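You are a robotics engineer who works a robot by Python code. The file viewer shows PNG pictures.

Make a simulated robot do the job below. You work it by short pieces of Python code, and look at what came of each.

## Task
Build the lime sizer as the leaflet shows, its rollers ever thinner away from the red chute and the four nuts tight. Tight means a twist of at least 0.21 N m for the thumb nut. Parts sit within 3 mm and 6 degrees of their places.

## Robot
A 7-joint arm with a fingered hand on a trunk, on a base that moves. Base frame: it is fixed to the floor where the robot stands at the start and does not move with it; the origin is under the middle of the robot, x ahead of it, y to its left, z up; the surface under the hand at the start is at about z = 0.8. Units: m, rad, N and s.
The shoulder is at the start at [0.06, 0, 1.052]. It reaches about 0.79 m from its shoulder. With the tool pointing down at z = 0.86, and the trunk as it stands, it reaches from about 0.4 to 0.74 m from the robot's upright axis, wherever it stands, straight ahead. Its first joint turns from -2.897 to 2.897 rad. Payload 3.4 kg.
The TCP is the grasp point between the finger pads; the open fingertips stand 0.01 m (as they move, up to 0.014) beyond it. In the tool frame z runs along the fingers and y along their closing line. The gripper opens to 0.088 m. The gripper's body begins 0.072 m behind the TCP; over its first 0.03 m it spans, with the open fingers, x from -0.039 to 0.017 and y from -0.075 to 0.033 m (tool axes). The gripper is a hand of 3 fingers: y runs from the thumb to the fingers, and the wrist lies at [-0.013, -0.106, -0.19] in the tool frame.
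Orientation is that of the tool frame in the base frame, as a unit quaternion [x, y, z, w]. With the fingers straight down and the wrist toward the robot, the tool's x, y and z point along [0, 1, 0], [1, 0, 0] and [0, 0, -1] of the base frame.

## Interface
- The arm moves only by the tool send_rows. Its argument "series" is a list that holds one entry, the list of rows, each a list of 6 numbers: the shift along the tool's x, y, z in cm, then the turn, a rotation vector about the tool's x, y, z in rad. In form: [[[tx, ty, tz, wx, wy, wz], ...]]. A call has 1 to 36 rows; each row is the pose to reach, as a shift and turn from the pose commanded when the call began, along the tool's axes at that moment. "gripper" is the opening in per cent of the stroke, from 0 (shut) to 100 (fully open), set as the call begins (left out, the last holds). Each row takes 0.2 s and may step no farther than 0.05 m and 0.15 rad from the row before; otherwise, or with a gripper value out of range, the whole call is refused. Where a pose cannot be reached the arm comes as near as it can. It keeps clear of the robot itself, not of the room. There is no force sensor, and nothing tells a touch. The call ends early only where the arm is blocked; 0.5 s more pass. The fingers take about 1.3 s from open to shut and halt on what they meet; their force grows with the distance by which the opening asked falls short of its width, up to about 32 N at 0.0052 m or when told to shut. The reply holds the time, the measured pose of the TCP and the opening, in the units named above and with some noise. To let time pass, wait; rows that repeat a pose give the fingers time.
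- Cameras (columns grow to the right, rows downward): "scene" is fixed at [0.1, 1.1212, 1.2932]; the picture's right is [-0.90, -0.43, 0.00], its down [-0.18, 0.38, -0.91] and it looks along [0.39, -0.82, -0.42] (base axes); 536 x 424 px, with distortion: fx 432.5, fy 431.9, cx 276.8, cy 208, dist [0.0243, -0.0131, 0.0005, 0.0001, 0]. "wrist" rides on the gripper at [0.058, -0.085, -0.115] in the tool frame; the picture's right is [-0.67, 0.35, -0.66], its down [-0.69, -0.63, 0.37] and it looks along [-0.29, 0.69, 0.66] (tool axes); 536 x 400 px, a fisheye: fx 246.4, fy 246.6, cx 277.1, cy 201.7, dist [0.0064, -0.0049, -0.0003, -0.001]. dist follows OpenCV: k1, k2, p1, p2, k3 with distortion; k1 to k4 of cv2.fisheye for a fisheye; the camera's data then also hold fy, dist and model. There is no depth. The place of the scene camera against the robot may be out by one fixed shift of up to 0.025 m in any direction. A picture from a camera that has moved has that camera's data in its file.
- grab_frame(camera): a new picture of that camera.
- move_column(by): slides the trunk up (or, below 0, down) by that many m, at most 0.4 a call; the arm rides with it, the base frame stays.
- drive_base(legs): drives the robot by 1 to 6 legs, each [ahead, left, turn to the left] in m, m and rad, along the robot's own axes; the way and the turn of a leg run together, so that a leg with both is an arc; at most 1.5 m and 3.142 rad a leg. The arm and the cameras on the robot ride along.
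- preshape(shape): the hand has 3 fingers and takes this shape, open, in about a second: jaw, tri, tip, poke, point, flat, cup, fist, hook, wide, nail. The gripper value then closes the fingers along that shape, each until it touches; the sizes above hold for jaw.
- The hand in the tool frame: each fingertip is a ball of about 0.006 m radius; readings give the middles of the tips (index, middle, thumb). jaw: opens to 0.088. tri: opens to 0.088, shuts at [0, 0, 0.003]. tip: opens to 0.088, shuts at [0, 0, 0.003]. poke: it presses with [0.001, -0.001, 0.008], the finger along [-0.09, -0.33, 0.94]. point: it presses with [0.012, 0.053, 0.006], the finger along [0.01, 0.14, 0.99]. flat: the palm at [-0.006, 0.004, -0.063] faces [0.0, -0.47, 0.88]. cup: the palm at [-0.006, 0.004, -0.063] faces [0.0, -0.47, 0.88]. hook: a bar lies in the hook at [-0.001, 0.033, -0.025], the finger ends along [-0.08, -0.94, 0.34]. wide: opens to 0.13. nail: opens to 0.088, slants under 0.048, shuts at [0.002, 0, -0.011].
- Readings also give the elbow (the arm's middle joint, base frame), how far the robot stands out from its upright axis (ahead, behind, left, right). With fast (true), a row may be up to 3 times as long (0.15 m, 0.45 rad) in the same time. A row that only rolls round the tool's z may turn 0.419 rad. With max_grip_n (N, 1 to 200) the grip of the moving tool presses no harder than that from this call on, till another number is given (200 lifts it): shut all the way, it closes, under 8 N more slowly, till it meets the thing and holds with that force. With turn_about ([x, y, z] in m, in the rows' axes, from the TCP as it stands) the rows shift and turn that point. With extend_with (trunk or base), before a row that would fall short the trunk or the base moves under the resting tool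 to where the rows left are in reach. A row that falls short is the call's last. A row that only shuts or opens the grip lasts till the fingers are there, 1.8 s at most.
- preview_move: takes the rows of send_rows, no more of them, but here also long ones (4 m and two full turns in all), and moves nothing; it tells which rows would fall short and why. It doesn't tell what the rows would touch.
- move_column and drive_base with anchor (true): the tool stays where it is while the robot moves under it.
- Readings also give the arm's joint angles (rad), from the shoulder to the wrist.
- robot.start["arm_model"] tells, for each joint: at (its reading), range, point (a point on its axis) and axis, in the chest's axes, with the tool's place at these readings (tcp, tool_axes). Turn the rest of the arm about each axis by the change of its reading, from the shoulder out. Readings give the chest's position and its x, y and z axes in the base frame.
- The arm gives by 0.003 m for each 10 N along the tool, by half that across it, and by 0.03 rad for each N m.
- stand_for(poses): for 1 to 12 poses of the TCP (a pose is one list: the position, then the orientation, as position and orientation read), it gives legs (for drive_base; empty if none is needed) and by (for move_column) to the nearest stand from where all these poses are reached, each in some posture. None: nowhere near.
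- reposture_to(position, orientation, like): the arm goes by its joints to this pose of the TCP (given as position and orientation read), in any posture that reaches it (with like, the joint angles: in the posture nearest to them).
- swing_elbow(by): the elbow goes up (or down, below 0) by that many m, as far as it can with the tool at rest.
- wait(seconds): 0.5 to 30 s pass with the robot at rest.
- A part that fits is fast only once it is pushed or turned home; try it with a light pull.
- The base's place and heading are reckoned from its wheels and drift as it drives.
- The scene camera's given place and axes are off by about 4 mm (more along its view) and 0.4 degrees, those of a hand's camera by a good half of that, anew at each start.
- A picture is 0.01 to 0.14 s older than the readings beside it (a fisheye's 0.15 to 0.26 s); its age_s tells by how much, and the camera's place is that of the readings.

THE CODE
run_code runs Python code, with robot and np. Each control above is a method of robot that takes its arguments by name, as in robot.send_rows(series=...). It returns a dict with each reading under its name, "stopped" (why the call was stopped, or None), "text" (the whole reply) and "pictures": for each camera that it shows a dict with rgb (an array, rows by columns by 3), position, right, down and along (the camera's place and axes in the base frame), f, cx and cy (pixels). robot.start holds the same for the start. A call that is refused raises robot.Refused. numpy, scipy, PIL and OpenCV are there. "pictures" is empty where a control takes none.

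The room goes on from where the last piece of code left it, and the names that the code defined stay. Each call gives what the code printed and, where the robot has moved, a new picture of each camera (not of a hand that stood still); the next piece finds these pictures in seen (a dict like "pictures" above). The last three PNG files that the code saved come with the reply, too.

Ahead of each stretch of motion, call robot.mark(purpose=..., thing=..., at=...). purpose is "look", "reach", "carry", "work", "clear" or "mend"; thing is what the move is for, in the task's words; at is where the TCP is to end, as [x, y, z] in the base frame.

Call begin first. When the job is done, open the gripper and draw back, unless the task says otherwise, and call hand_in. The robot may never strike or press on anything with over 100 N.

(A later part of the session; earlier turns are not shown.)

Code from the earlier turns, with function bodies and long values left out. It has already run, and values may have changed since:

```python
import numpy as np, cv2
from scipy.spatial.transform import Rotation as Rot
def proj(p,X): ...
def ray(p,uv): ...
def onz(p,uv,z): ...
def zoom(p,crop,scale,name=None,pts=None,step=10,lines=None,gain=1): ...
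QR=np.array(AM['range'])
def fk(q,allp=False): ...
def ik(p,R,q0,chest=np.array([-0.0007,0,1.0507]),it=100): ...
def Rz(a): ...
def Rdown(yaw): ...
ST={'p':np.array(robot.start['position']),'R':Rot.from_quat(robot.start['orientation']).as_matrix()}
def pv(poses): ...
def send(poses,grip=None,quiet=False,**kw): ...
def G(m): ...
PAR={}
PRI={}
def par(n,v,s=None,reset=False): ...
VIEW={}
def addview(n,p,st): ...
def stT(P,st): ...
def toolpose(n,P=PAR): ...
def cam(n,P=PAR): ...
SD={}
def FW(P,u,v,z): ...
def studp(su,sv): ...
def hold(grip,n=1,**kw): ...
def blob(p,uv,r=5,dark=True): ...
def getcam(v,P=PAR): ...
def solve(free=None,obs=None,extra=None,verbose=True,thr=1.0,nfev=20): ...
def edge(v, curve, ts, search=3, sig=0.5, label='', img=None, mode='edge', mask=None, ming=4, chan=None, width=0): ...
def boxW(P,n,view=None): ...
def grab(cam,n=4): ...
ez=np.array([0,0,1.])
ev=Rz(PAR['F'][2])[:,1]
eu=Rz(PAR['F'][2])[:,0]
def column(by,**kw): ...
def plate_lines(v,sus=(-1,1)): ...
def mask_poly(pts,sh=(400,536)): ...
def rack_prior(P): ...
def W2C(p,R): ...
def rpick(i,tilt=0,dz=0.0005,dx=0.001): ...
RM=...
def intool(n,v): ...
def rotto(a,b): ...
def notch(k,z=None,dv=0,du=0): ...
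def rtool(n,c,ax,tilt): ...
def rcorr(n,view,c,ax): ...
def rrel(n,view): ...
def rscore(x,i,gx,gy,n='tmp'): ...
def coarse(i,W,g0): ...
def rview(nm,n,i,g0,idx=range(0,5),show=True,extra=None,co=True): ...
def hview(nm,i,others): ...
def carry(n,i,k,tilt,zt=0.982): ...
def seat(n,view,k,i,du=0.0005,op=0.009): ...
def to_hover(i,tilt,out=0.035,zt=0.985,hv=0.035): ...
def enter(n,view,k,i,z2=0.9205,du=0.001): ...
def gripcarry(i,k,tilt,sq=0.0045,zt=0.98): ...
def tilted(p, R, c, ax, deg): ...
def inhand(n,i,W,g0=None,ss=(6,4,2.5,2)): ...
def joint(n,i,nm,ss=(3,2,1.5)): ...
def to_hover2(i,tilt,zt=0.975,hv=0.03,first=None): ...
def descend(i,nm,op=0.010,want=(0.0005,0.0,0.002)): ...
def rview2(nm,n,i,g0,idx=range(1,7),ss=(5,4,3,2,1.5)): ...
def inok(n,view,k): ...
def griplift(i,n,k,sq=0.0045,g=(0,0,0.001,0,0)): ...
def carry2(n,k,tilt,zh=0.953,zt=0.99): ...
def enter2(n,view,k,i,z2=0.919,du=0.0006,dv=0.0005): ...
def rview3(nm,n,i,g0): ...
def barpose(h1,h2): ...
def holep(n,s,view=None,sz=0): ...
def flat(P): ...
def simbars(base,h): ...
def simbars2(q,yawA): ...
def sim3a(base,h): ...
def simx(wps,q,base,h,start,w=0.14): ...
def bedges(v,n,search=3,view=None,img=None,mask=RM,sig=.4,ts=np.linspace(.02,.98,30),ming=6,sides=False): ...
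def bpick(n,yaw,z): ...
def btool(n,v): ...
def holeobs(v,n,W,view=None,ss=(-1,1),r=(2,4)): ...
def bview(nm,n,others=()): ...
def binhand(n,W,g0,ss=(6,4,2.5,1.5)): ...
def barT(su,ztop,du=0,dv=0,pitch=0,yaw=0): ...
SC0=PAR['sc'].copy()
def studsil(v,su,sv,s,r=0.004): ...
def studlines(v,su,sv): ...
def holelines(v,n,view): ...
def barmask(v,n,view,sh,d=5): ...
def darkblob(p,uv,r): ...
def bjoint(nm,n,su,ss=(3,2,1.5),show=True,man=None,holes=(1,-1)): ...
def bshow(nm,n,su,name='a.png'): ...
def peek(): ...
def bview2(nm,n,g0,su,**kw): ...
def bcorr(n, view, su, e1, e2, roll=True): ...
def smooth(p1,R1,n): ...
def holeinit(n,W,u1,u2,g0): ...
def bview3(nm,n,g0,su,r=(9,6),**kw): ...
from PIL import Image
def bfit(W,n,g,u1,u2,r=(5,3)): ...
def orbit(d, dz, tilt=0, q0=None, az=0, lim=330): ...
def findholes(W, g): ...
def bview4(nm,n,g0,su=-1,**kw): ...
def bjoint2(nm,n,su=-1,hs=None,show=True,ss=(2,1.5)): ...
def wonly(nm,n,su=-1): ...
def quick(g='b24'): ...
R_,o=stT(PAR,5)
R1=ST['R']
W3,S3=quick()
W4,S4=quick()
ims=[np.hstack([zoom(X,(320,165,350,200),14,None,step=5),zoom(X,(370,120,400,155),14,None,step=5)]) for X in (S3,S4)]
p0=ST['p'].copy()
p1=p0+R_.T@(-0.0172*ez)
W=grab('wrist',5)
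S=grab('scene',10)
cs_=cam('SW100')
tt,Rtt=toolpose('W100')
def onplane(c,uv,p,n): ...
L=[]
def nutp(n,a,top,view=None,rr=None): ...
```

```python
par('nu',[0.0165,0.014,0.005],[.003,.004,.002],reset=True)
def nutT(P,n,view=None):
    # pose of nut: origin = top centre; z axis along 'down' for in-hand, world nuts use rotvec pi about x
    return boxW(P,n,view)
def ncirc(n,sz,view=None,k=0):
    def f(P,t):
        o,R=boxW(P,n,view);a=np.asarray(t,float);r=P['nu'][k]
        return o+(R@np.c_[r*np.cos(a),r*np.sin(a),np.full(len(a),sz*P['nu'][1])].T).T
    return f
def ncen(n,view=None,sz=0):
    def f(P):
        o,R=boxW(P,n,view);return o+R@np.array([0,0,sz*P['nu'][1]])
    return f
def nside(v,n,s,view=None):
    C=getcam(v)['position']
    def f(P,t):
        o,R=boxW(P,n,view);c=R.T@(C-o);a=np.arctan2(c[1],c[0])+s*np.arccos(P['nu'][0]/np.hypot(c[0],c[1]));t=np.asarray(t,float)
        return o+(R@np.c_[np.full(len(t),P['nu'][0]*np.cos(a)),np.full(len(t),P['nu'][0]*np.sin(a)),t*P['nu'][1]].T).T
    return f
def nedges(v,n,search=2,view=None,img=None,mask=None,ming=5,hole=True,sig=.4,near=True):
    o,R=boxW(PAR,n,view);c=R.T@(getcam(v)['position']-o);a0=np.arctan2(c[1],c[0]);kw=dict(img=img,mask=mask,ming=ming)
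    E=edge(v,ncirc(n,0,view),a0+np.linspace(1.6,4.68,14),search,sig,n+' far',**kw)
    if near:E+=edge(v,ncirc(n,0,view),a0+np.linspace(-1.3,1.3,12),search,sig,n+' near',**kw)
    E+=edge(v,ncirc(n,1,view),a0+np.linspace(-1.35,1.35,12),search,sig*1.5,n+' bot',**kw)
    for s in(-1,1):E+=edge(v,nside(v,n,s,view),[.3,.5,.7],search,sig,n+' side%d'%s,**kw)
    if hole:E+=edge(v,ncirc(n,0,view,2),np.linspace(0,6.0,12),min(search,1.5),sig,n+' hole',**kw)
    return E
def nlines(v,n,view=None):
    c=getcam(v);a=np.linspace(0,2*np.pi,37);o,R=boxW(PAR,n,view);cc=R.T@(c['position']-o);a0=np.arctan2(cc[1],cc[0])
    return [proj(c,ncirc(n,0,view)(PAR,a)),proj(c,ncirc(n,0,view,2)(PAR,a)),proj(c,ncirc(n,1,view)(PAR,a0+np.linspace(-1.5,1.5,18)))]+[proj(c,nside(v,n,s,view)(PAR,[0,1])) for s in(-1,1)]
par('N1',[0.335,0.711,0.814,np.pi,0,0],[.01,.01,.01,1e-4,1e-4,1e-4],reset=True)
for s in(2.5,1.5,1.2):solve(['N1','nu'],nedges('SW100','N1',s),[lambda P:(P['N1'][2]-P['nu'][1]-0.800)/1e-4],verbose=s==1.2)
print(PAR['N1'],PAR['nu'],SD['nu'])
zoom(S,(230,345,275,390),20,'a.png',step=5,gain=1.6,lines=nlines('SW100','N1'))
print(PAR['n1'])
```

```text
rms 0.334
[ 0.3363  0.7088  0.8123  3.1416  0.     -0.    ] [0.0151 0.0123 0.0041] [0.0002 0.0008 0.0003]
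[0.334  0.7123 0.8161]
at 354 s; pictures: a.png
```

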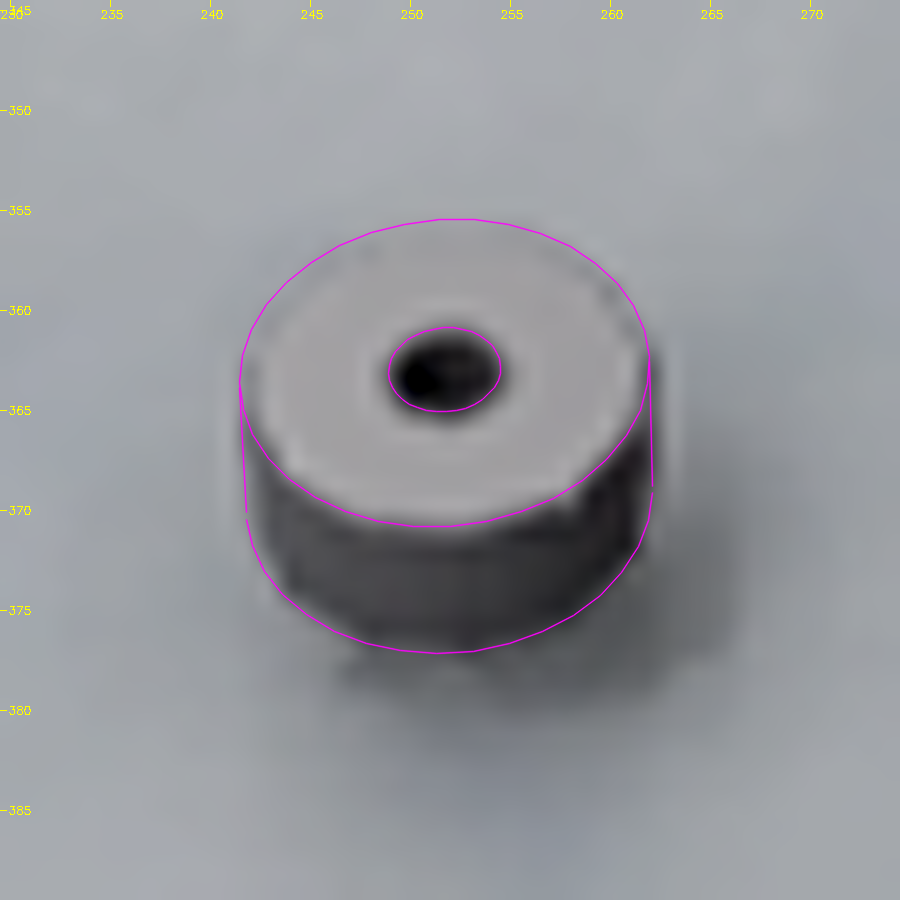

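```python
def Cw(p,yaw,tilt=0): return W2C(p,Rdown(yaw)@Rot.from_rotvec([-np.radians(tilt),0,0]).as_matrix())
def simrows(ps,q,base=None,h=None,show_=True):
    c=np.array(ST['r']['chest position']);ca=np.array(ST['r']['chest axes']).T
    if base is not None:c=np.array([base[0],base[1],h]);ca=Rz(base[2])
    Q=[q];E=[];el=[]
    for a,b in ps:
        q,e=ik(ca.T@(a-c),ca.T@b,q,np.zeros(3));Q.append(q);E.append(e);el.append(ca@fk(q,True)[2][3]+c)
    Q=np.array(Q);el=np.array(el)
    if show_:print('  q',np.round(q,2),'err %.4f'%max(E),'step %.2f'%np.abs(np.diff(Q,axis=0)).max(),'margin',np.round(np.minimum(Q-QR[:,0],QR[:,1]-Q).min(0),2),'elbow zmin %.2f'%el[:,2].min())
    return Q
def ypath(wps,start,v=0.042,w=np.radians(8.2),wz=None):
    # world waypoints (p,yaw[,v]) with explicit yaw; smooth corners; returns command poses
    P=[np.array(start[0],float)]+[np.array(a[0],float) for a in wps];Y=[start[1]]+[a[1] for a in wps];D=[];T=[0]
    for i,a in enumerate(wps):
        vv=a[2] if len(a)>2 else v;T.append(T[-1]+max(np.linalg.norm(P[i+1]-P[i])/vv,abs(np.radians(Y[i+1]-Y[i]))/w,1e-3))
    X=np.c_[np.array(P),Y];tt_=np.linspace(-0.9,T[-1]+0.9,int((T[-1]+1.8)*20)+1);Z=np.stack([np.interp(tt_,T,X[:,k]) for k in range(4)],1)
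    from scipy.ndimage import uniform_filter1d
    Z=uniform_filter1d(Z,35,axis=0,mode='nearest');N=int(np.ceil(T[-1]+1.5));idx=np.round(np.linspace(0,len(Z)-1,N+1)).astype(int)[1:]
    Z[-1]=X[-1];return [Cw(Z[i,:3],Z[i,3]) for i in idx]
def curW():
    R_,o=stT(PAR,ST['st']);R=R_@ST['R'];return R_@ST['p']+o,np.degrees(np.arctan2(R[1,1],R[0,1]))
print(curW(),Rdown(30))
n1=PAR['N1'][:3].copy();sF=studp(1,1)(PAR)
for yp in(70,100,130):
    st=curW();ps=ypath([((st[0][0],st[0][1]+0.01,1.0),st[1]+5,0.03),((0.36,0.30,1.025),35),((0.345,0.62,0.97),yp-10),((n1[0],n1[1],0.88),yp),((n1[0],n1[1],0.84),yp,0.025)],st)
    print(yp,len(ps));Q=simrows(ps,ST['q'].copy())
    ps2=ypath([((n1[0],n1[1]-0.01,0.90),yp),((0.46,0.52,1.01),160),((sF[0],sF[1]+0.01,1.01),178),((sF[0],sF[1],0.985),178,0.02)],((n1[0],n1[1],0.812),yp));Q=simrows(ps2,Q[-1])
    ps3=[Cw((sF[0],sF[1],0.955),y) for y in np.arange(178,-195,-12)];Q=simrows(ps3,Q[-1])
print(np.round(Q[::2],2))
```

```text
(array([0.3354, 0.1263, 0.936 ]), np.float64(-1.2089743425460684)) [[-0.5    0.866  0.   ]
 [ 0.866  0.5    0.   ]
 [ 0.     0.    -1.   ]]
70 21
  q [-0.96  0.64 -0.16  2.03  1.97  0.35 -2.26] err 0.0001 step 0.33 margin [1.87 1.09 1.31 0.04 0.9  1.21 0.74] elbow zmin 1.29
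  q [ 0.2   0.9   0.37  1.01 -0.21  1.91 -3.  ] err 0.0000 step 0.33 margin [1.88 1.16 2.2  0.49 0.8  0.06 0.  ] elbow zmin 1.23
  q [-0.42  1.15 -1.01  1.04  0.78  2.    2.93] err 0.0001 step 0.68 margin [1.59 0.75 1.18 0.35 1.92 0.   0.  ] elbow zmin 1.16
100 21
  q [-1.    0.76 -0.32  1.83  1.43  0.74 -2.17] err 0.0001 step 0.33 margin [1.82 1.11 1.31 0.11 1.43 1.21 0.83] elbow zmin 1.27
  q [ 0.2   0.9   0.37  1.01 -0.21  1.91 -3.  ] err 0.0001 step 0.39 margin [1.84 1.16 2.06 0.69 1.39 0.06 0.  ] elbow zmin 1.23
  q [-0.42  1.15 -1.01  1.04  0.78  2.    2.93] err 0.0001 step 0.68 margin [1.59 0.75 1.18 0.35 1.92 0.   0.  ] elbow zmin 1.16
130 23
  q [-0.99  0.92 -0.39  1.55  1.15  1.1  -2.3 ] err 0.0001 step 0.35 margin [1.85 1.11 1.32 0.15 1.45 0.83 0.7 ] elbow zmin 1.23
  q [ 0.2   0.9   0.37  1.01 -0.21  1.91 -3.  ] err 0.0001 step 0.37 margin [1.86 1.1  1.99 0.96 1.7  0.04 0.  ] elbow zmin 1.22
  q [-0.42  1.15 -1.01  1.04  0.78  2.    2.93] err 0.0001 step 0.68 margin [1.59 0.75 1.18 0.35 1.92 0.   0.  ] elbow zmin 1.16
[[ 0.2   0.9   0.37  1.01 -0.21  1.91 -3.  ]
 [ 0.24  0.94  0.35  1.04 -0.11  1.82 -2.84]
 [ 0.33  0.89  0.33  1.12  0.09  1.7  -2.55]
 [ 0.41  0.79  0.31  1.3   0.28  1.49 -2.3 ]
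 [ 0.48  0.65  0.29  1.52  0.46  1.24 -2.1 ]
 [ 0.52  0.51  0.27  1.75  0.64  0.97 -1.91]
 [ 0.51  0.36  0.25  1.97  0.82  0.68 -1.72]
 [ 0.44  0.25  0.24  2.13  0.94  0.37 -1.44]
 [-0.05  0.18 -0.15  2.21  0.57  0.12 -0.61]
 [-1.09  0.4  -1.13  2.2   0.25  0.19  0.3 ]
 [-1.27  0.75 -1.32  2.08  0.4   0.47  0.71]
 [-1.24  1.01 -1.38  1.9   0.48  0.83  1.08]
 [-1.12  1.16 -1.39  1.68  0.52  1.19  1.41]
 [-0.95  1.24 -1.38  1.45  0.58  1.52  1.74]
 [-0.77  1.29 -1.36  1.24  0.68  1.8   2.07]
 [-0.6   1.31 -1.33  1.08  0.83  2.01  2.44]
 [-0.42  1.15 -1.01  1.04  0.78  2.    2.93]]
at 354 s; pictures: none, as the robot has not moved
```

```python
yp=90;st=curW()
ps=ypath([((st[0][0],st[0][1]+0.005,0.995),st[1]+3,0.03),((0.36,0.30,1.03),33),((0.345,0.62,0.98),yp-10),((n1[0],n1[1],0.88),yp),((n1[0],n1[1],0.838),yp,0.025)],st);ps+=[ps[-1]]
print(np.round([p for p,R in ps[:5]],3));t=pv(ps);print(t[:120])
if t.startswith('every'):
    robot.mark(purpose='reach',thing='thumb nut',at=ps[-1][0].tolist())
    send(ps,G(0.043));print(ST['r']['fingertips'])
    W=grab('wrist',8);addview('W101',W,5)
    zoom(W,(180,190,330,330),7,'a.png',step=10,lines=nlines('W101','N1'),gain=1.5)
```

```text
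[[0.335 0.122 0.944]
 [0.335 0.124 0.967]
 [0.337 0.136 0.992]
 [0.342 0.168 1.004]
 [0.348 0.209 1.012]]
every row is in reach
fingertips at the last pose, as now bent (base frame): [[0.339, 0.733, 0.835], [0.353, 0.734, 0.83
t 359.2 stopped None pos [0.3431, 0.706, 0.838] cmd [0.343  0.7037 0.838 ] dp mm [0.1 2.3 0. ] drot deg [-0.23  0.    0.03] gap 0.0436 
 q [-0.885, 0.703, -0.164, 1.897, 1.485, 0.555, -2.129] base [0.0071, 0.3523, -0.032] chest [0.0053, 0.3507, 1.0969]
[[0.0051, 0.0278, 0.0019], [-0.0089, 0.0266, 0.0029], [-0.0001, -0.0282, 0.0026]]
at 359 s; pictures: scene, wrist, a.png
```

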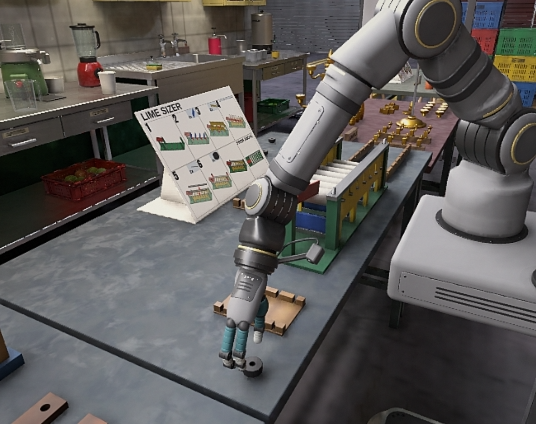

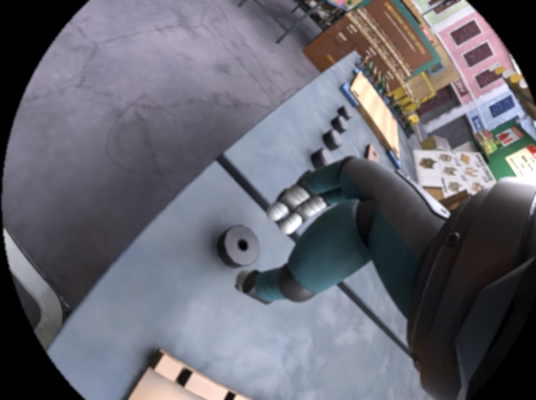

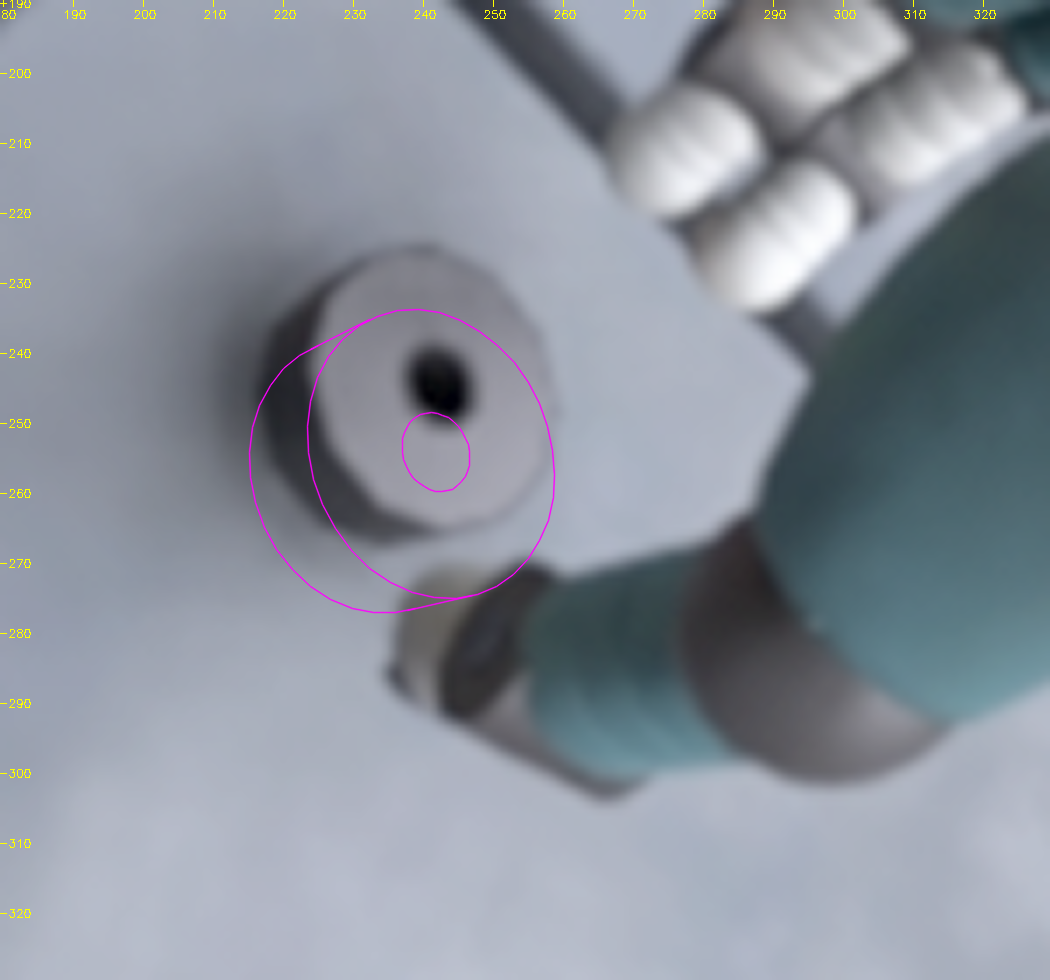

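```python
def nut_table(nm,n,uv,free_nu=False):
    W=VIEW[nm]['p'];c=cam(nm);u=blob(W,uv,6);X=onz(c,u,0.800+PAR['nu'][1])
    par(n,np.r_[X,np.pi,0,0],[.01,.01,.001,1e-4,1e-4,1e-4],reset=True)
    for s in(2.5,1.5):
        solve([n]+(['nu'] if free_nu else []),nedges(nm,n,s,mask=RMN,ming=4)+[(nm,ncen(n),u,.3,'c')],[lambda P:(P[n][2]-P['nu'][1]-0.800)/7e-4],verbose=s==1.5)
    tt,Rtt=toolpose(nm);x=Rtt.T@(PAR[n][:3]-tt);print(n,PAR[n][:3],'in tool mm',np.round(x*1000,1),'nu',PAR['nu']);return x
def handmask(W):
    return RM
RMN=RM.copy()
x=nut_table('W101','N1',(242,245),True)
zoom(W,(180,190,330,330),7,'a.png',step=10,lines=nlines('W101','N1'),gain=1.5)
Image.fromarray((W['rgb']*(1-0.6*RM[...,None])).astype(np.uint8)).resize((1072,800)).save('b.png')
```

```text
rms 0.346
N1 [0.3331 0.7156 0.812 ] in tool mm [ 4.1  5.5 26.4] nu [0.0154 0.0119 0.0042]
at 359 s; pictures: a.png, b.png
```

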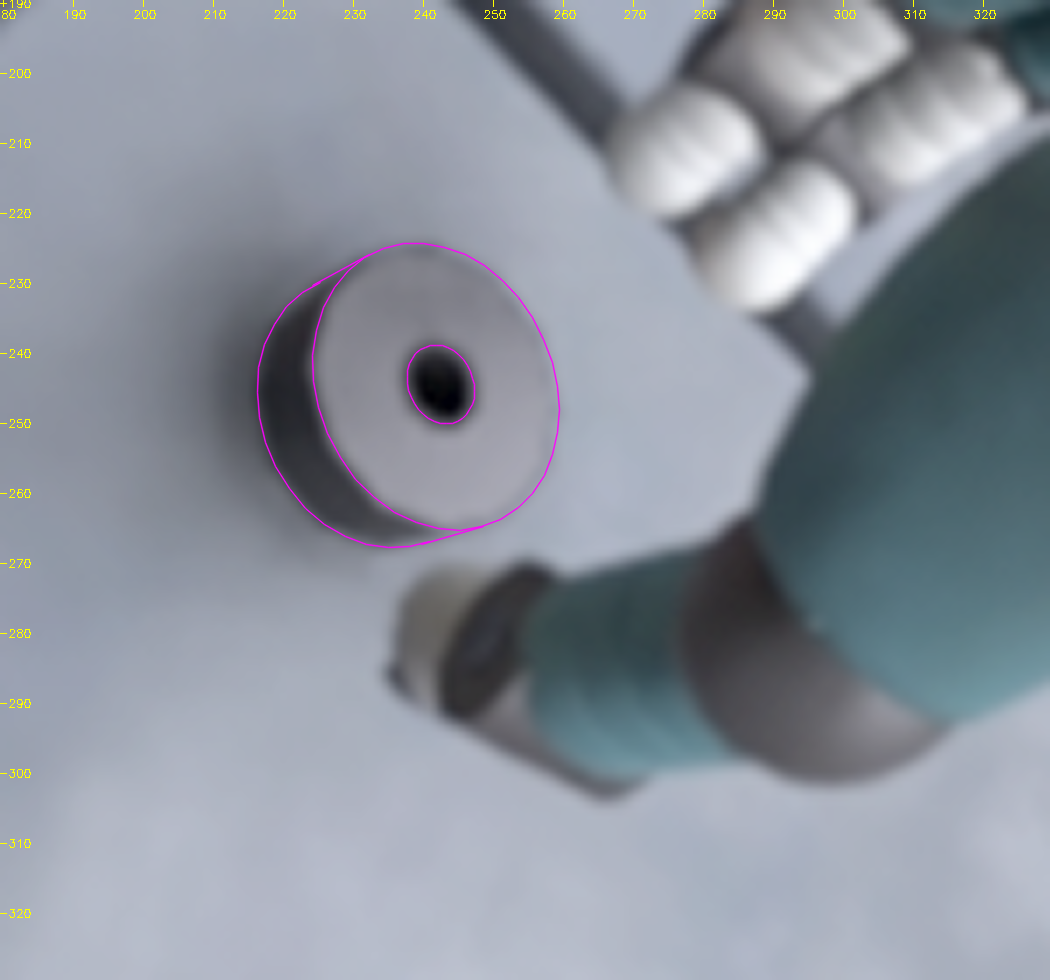

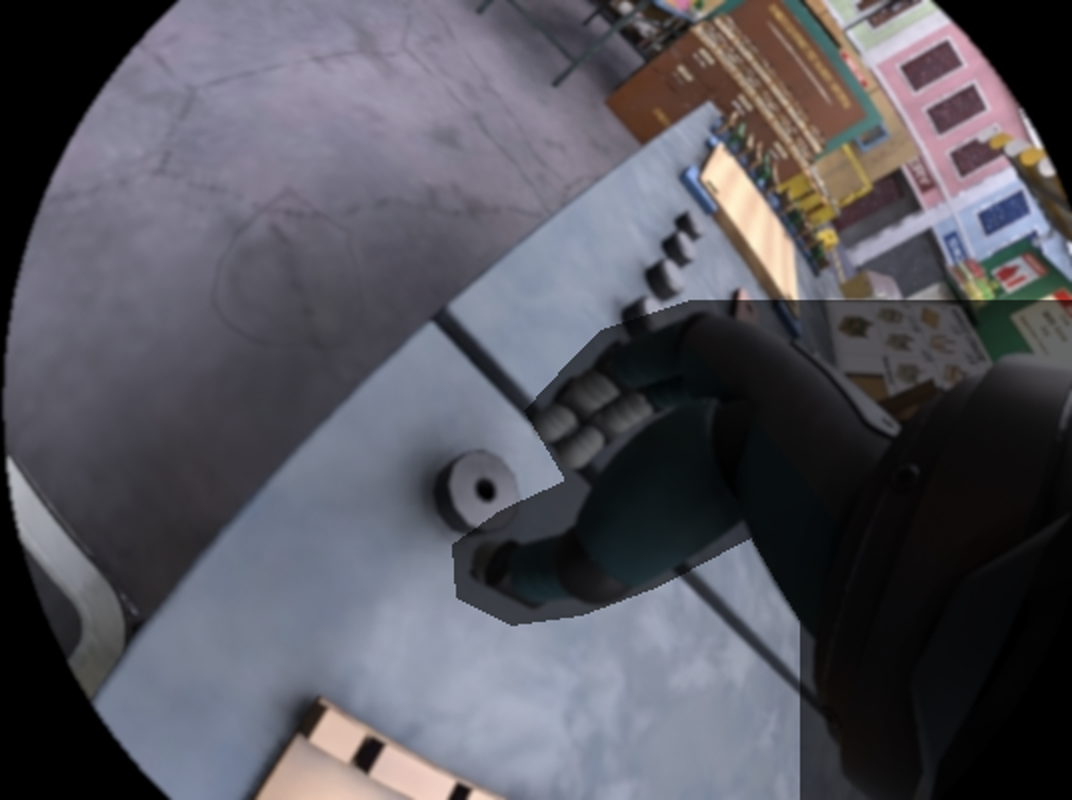

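```python
d=ST['R']@np.array([x[0]+0.0015,x[1]-0.0005,0])+0.5*np.r_[(ST['mp']-ST['p'])[:2],0]
p1=np.r_[(ST['p']+d)[:2],0.8108];R1=ST['R']
robot.mark(purpose='reach',thing='thumb nut',at=p1.tolist())
send([(p1+[0,0,0.018],R1),(p1+[0,0,0.008],R1),(p1+[0,0,0.002],R1),(p1,R1)])
hold(0,1,max_grip_n=14);print(ST['r']['fingertips'])
robot.mark(purpose='carry',thing='thumb nut',at=W2C(sF+[0,0,0.02],np.eye(3))[0].tolist())
send([(p1+[0,0,z],R1) for z in (0.004,0.012,0.025,0.04)]);print(ST['r']['fingertips'])
W=grab('wrist',8);zoom(W,(220,190,320,290),10,'a.png',step=10,gain=1.5)
```

```text
t 361.0 stopped None pos [0.3381, 0.7079, 0.8118] cmd [0.3375 0.7099 0.8108] dp mm [ 0.6 -2.   1. ] drot deg [-0.23  0.    0.03] gap 0.0436 
 q [-0.89, 0.78, -0.147, 1.878, 1.6, 0.538, -2.241] base [0.0071, 0.3523, -0.032] chest [0.0058, 0.3501, 1.0986]
t 362.6 stopped None pos [0.3381, 0.7078, 0.8117] cmd [0.3375 0.7099 0.8108] dp mm [ 0.6 -2.1  0.9] drot deg [-0.23  0.    0.03] gap 0.0253 
 q [-0.89, 0.78, -0.147, 1.878, 1.6, 0.538, -2.241] base [0.0071, 0.3523, -0.032] chest [0.0058, 0.3501, 1.0986]
[[0.005, 0.0169, 0.0028], [-0.0092, 0.0162, 0.0031], [0.0002, -0.0199, 0.0016]]
t 363.9 stopped None pos [0.3395, 0.7076, 0.8519] cmd [0.3375 0.7099 0.8508] dp mm [ 2.  -2.3  1.1] drot deg [-0.23  0.    0.03] gap 0.0249 
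 q [-0.915, 0.656, -0.18, 1.922, 1.459, 0.553, -2.084] base [0.0071, 0.3523, -0.032] chest [0.0057, 0.3501, 1.0986]
[[0.005, 0.0169, 0.0028], [-0.0103, 0.0147, 0.0025], [0.0002, -0.0199, 0.0016]]
at 364 s; pictures: scene, wrist, a.png
```

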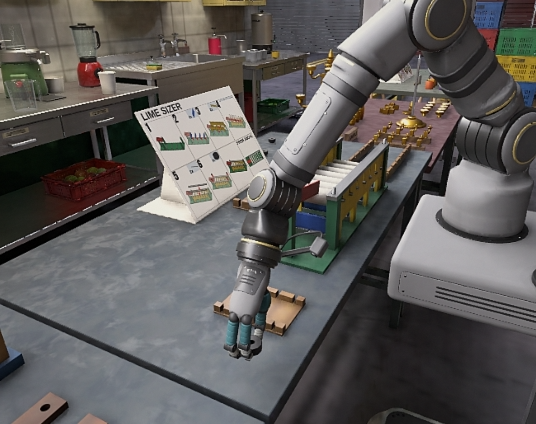

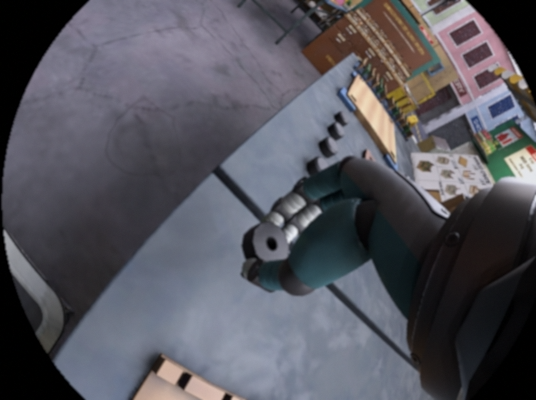

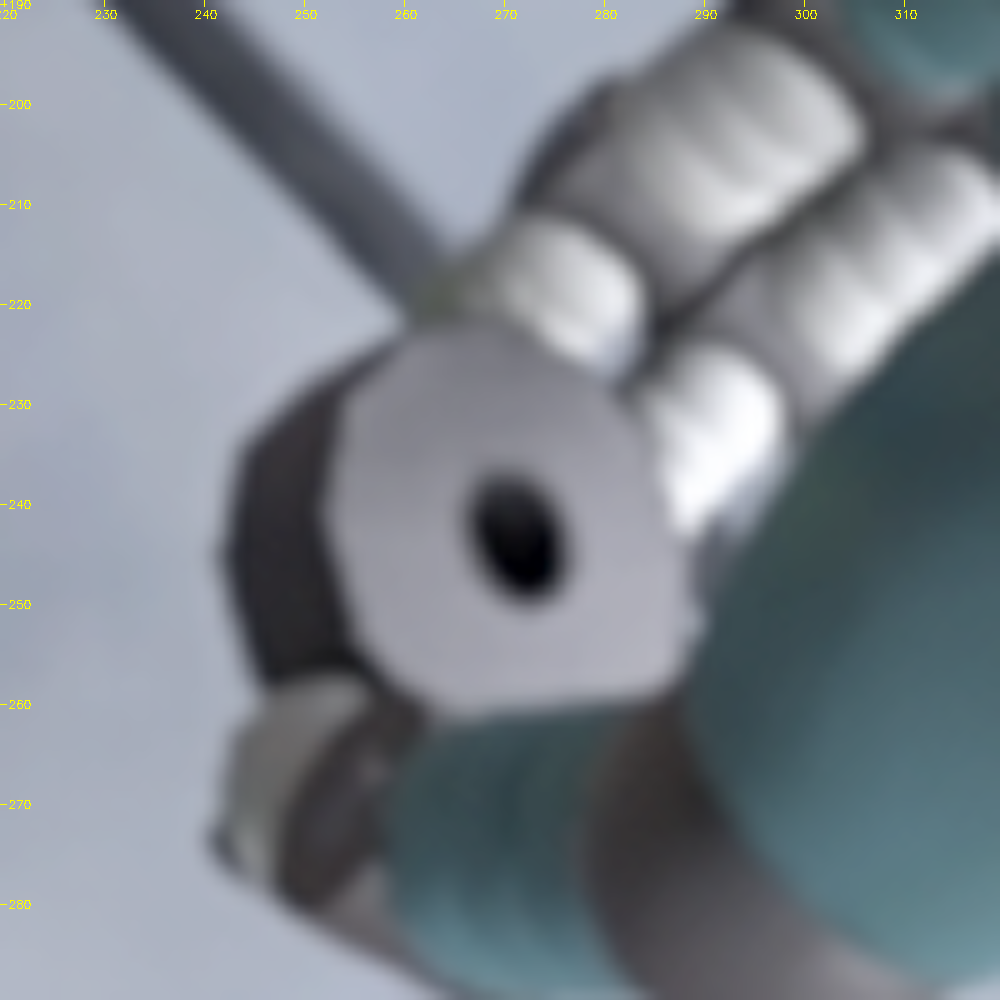

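```python
NM=np.zeros((400,536),np.uint8)
cv2.fillPoly(NM,[np.array([(236,258),(246,254),(258,255),(263,258),(284,256),(286,250),(296,230),(330,200),(330,310),(236,310)],np.int32)],1);NM=NM.astype(bool)
def nut_hand(W,n,g=None,zs=.0015,show=True,ts=.06):
    g=np.array([-0.0015,0,-0.0005,0,0,0]) if g is None else g.copy()
    c=getcam('tool');u=blob(W,proj(c,g[:3]),8);d=ray(c,u);g[:3]=c['position']+d*(g[2]-c['position'][2])/d[2]
    par(n,g,[.004,.004,zs,ts,ts,1e-4],reset=True)
    for s in(2.5,1.5):solve([n],nedges('tool',n,s,img=W['rgb'],mask=NM,ming=4)+[('tool',ncen(n),u,.3,'c')],[],verbose=s==1.5)
    print(n,np.round(PAR[n][:3]*1000,1),np.round(np.degrees(PAR[n][3:5]),1),'sd',np.round(SD[n][:3]*1000,1),np.round(np.degrees(SD[n][3:5]),1),'bottom',np.round(ncen(n,None,1)(PAR)*1000,1))
    if show:zoom(W,(220,190,320,290),10,'a.png',step=10,gain=1.5,lines=nlines('tool',n))
PAR['nu'][:]=[0.0153,0.012,0.0042]
nut_hand(W,'m1')
```

```text
rms 0.407
m1 [-2.5  3.6 -0.4] [0.5 0.5] sd [0.4 0.7 0.9] [1.1 0.9] bottom [-2.4  3.5 11.6]
at 364 s; pictures: a.png
```

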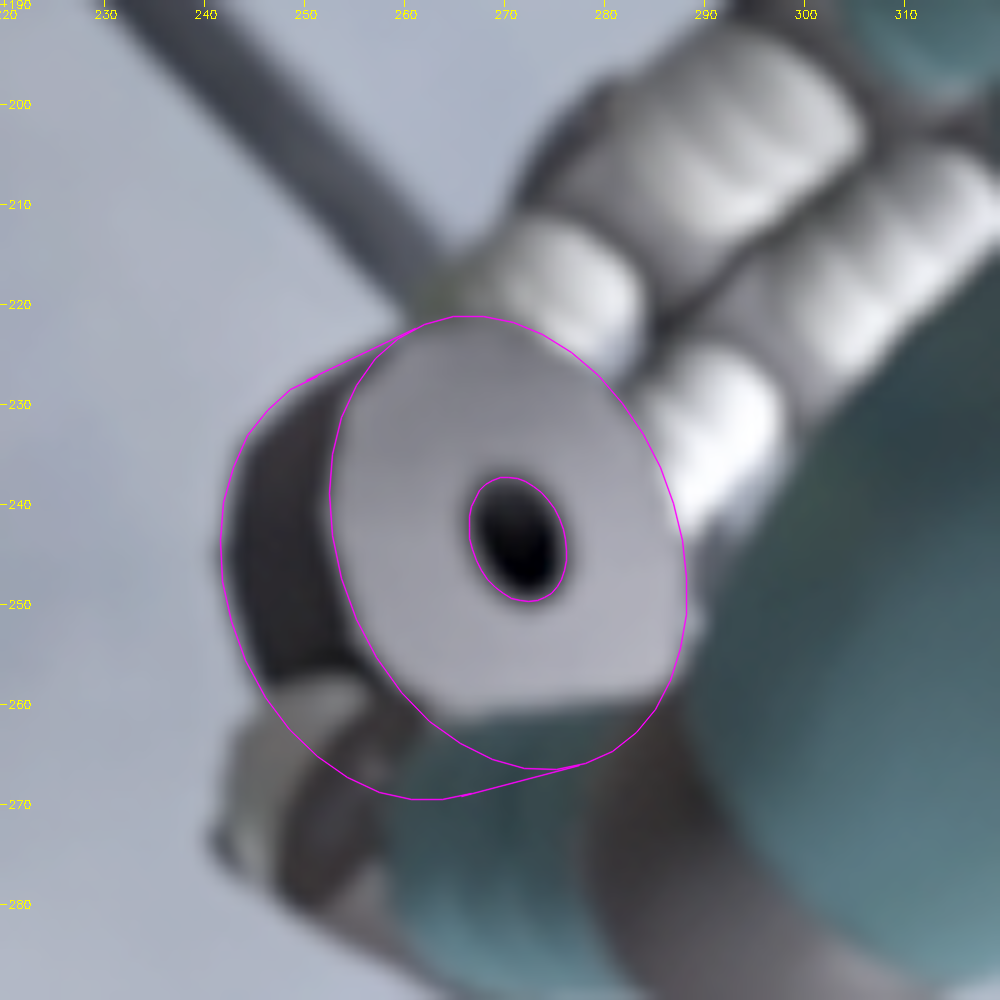

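```python
ys=165;st=curW();off=Rdown(ys)@np.array([-0.002,0.0015,0]);tp=sF-off
ps=ypath([((0.345,0.69,0.93),yp+5),((0.46,0.52,1.02),150),((tp[0],tp[1]+0.015,1.015),ys),((tp[0],tp[1],0.978),ys,0.02)],st);ps+=[ps[-1]]
Q=simrows(ps,ST['q'].copy());t=pv(ps);print(len(ps),t[:120])
if t.startswith('every'):
    send(ps);print(ST['r']['fingertips']);print([l for l in ST['r']['text'].split('\n') if 'allow' in l])
    W=grab('wrist',8);S=grab('scene',10);addview('W102',W,5);addview('SW102',S,5);PAR['sc']=SC0.copy()
    nut_hand(W,'m2',PAR['m1'])
    zoom(W,(0,0,536,400),2,'b.png',step=20,lines=studlines('W102',1,1)+studlines('W102',-1,1)+plate_lines('W102'))
    zoom(S,(245,145,305,205),16,'c.png',step=5,lines=nlines('SW102','m2','W102')+studlines('SW102',1,1))
```

```text
q [ 0.    0.89 -0.11  1.01  0.18  1.88 -3.  ] err 0.0001 step 0.17 margin [1.93 1.17 2.14 0.63 1.4  0.04 0.  ] elbow zmin 1.24
18 every row is in reach
fingertips at the last pose, as now bent (base frame): [[0.47, 0.316, 0.975], [0.476, 0.329, 0.975
t 368.5 stopped None pos [0.4891, 0.3163, 0.979] cmd [0.4875 0.3158 0.978 ] dp mm [1.6 0.5 1. ] drot deg [-0.04 -0.32  0.03] gap 0.0227 
 q [0.056, 0.895, -0.016, 0.997, 0.124, 1.883, -2.965] base [0.0071, 0.3523, -0.032] chest [0.006, 0.3502, 1.0966]
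[[0.005, 0.0169, 0.0028], [-0.0084, 0.0148, 0.0042], [0.0002, -0.0199, 0.0016]]
["joints allow a turn about the tool's z of: [2.793, -0.524]"]
rms 0.265
m2 [-2.8  3.4 -0.1] [0.9 2.3] sd [0.4 0.7 0.9] [1.1 0.9] bottom [-2.3  3.2 11.9]
at 369 s; pictures: scene, wrist, a.png, b.png, c.png
```

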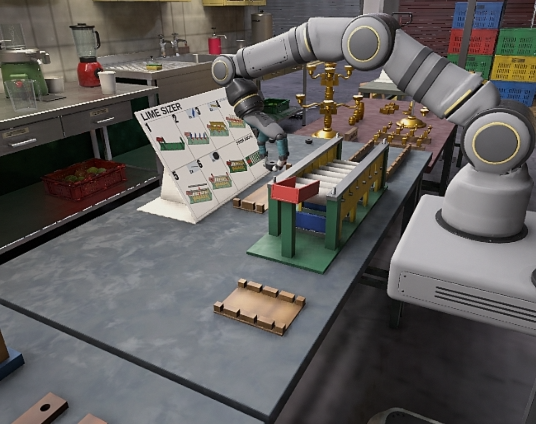

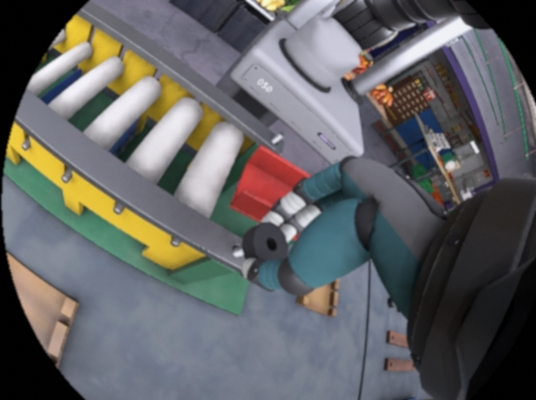

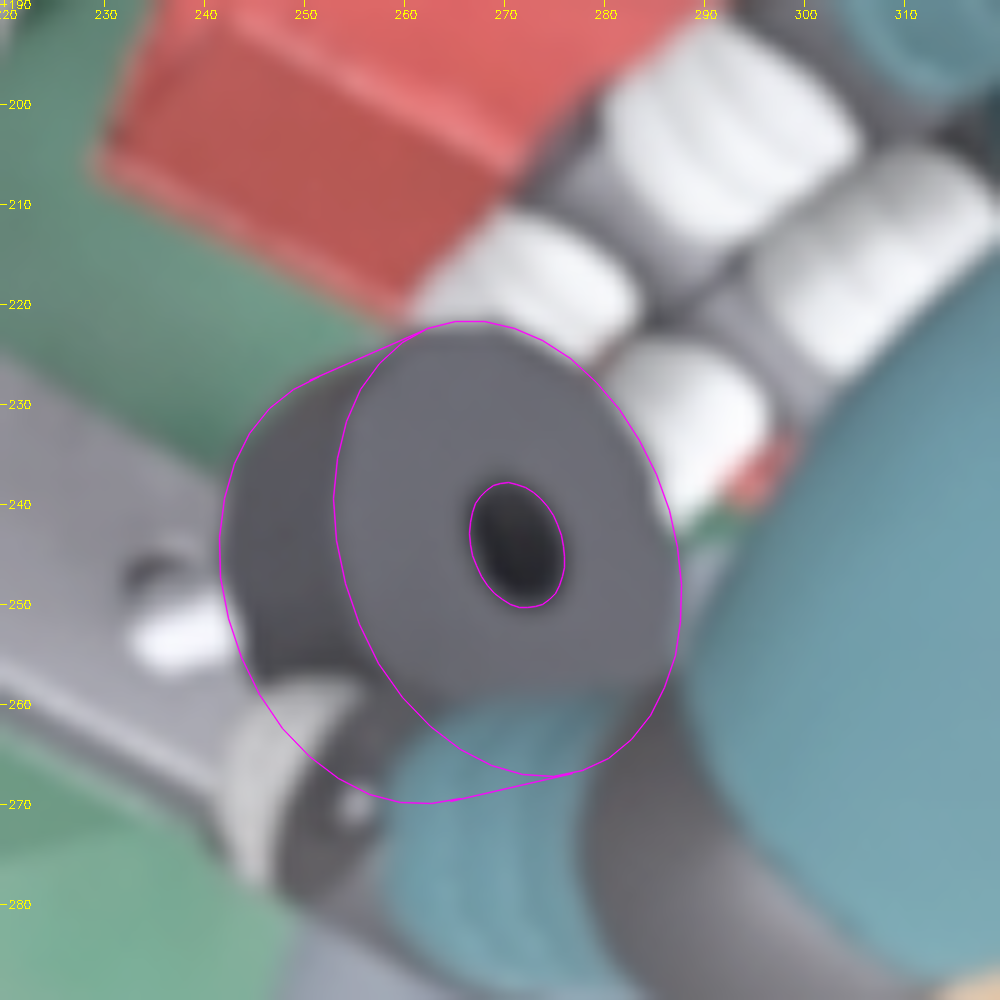

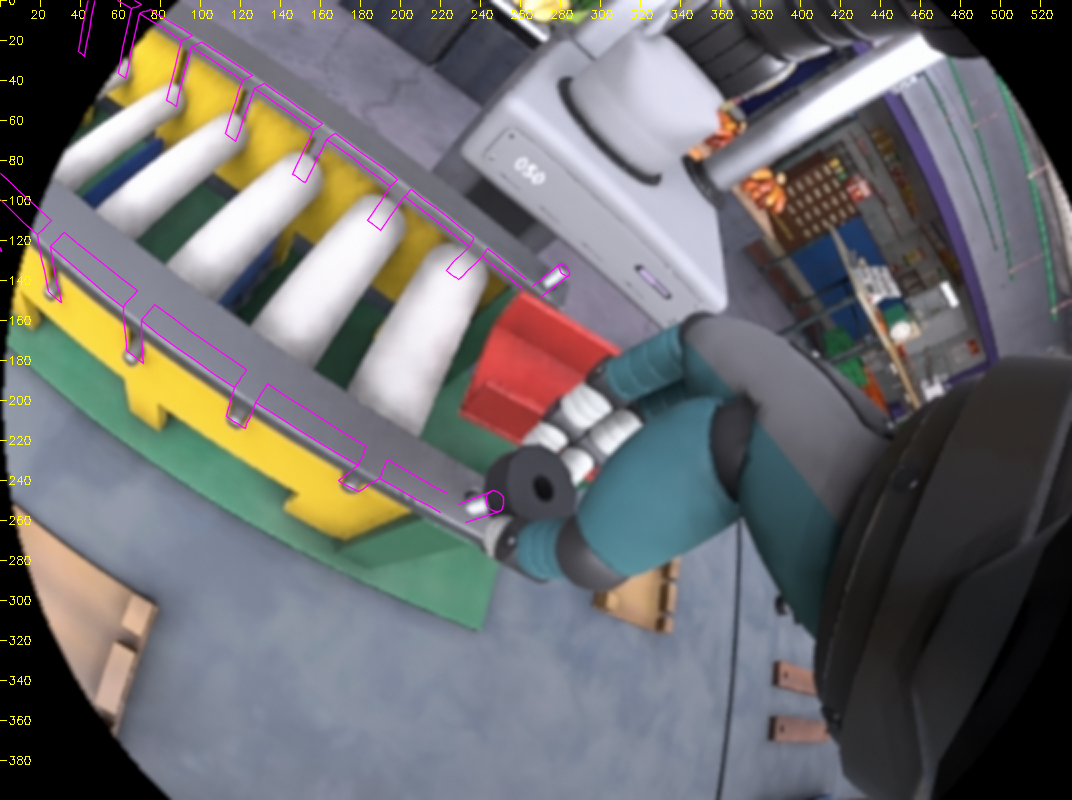

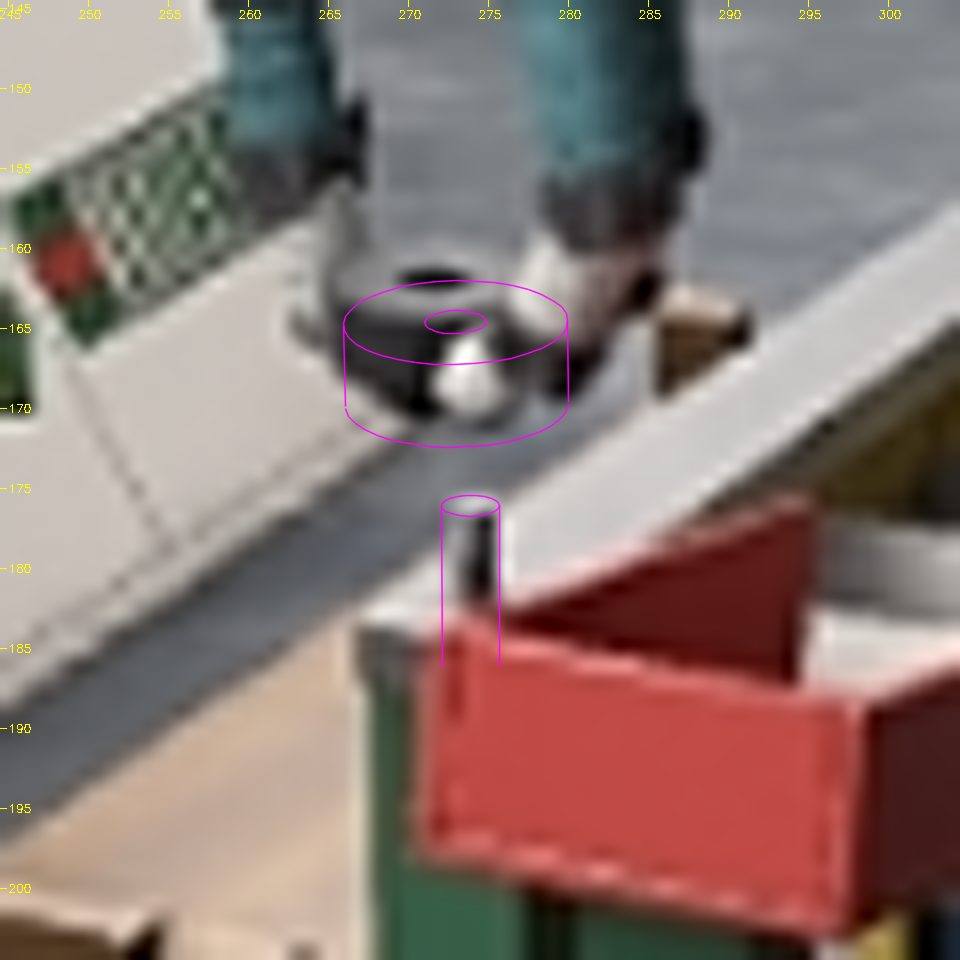

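```python
PAR['nu'][:]=[0.0149,0.012,0.0041];PRI['nu']=(PAR['nu'].copy(),np.array([.0005,.001,.0005]))
def studedges(v,su,sv,search=2,t0=0.001,t1=0.015,mask=None,n=6):
    E=[]
    for s in(-1,1):E+=edge(v,studsil(v,su,sv,s),np.linspace(t0,t1,n),search,.5,'stud%d%d %d'%(su,sv,s),mask=mask,ming=5)
    return E
def barW(su,sy,sz):
    def f(P,t):
        t=np.asarray(t,float);return np.array([FW(P,su*P['stud'][0]+sy*P['bd'][1]/2,v,0.9268+(P['bd'][2] if sz else 0)) for v in t])
    return f
def barlines(v):
    c=getcam(v);t=np.linspace(-0.2174,0.2174,30);return [proj(c,barW(su,sy,sz)(PAR,t)) for su in(-1,1) for sy in(-1,1) for sz in(0,1)]
zoom(W,(130,110,330,310),5,'a.png',step=10,lines=studlines('W102',1,1)+studlines('W102',-1,1)+barlines('W102'),gain=1.2)
zoom(W,(215,225,275,285),16,'b.png',step=5,lines=studlines('W102',1,1),gain=1.2)
zoom(S,(255,150,295,190),24,'c.png',step=5,gain=1.5)
```

```text
at 369 s; pictures: a.png, b.png, c.png
```

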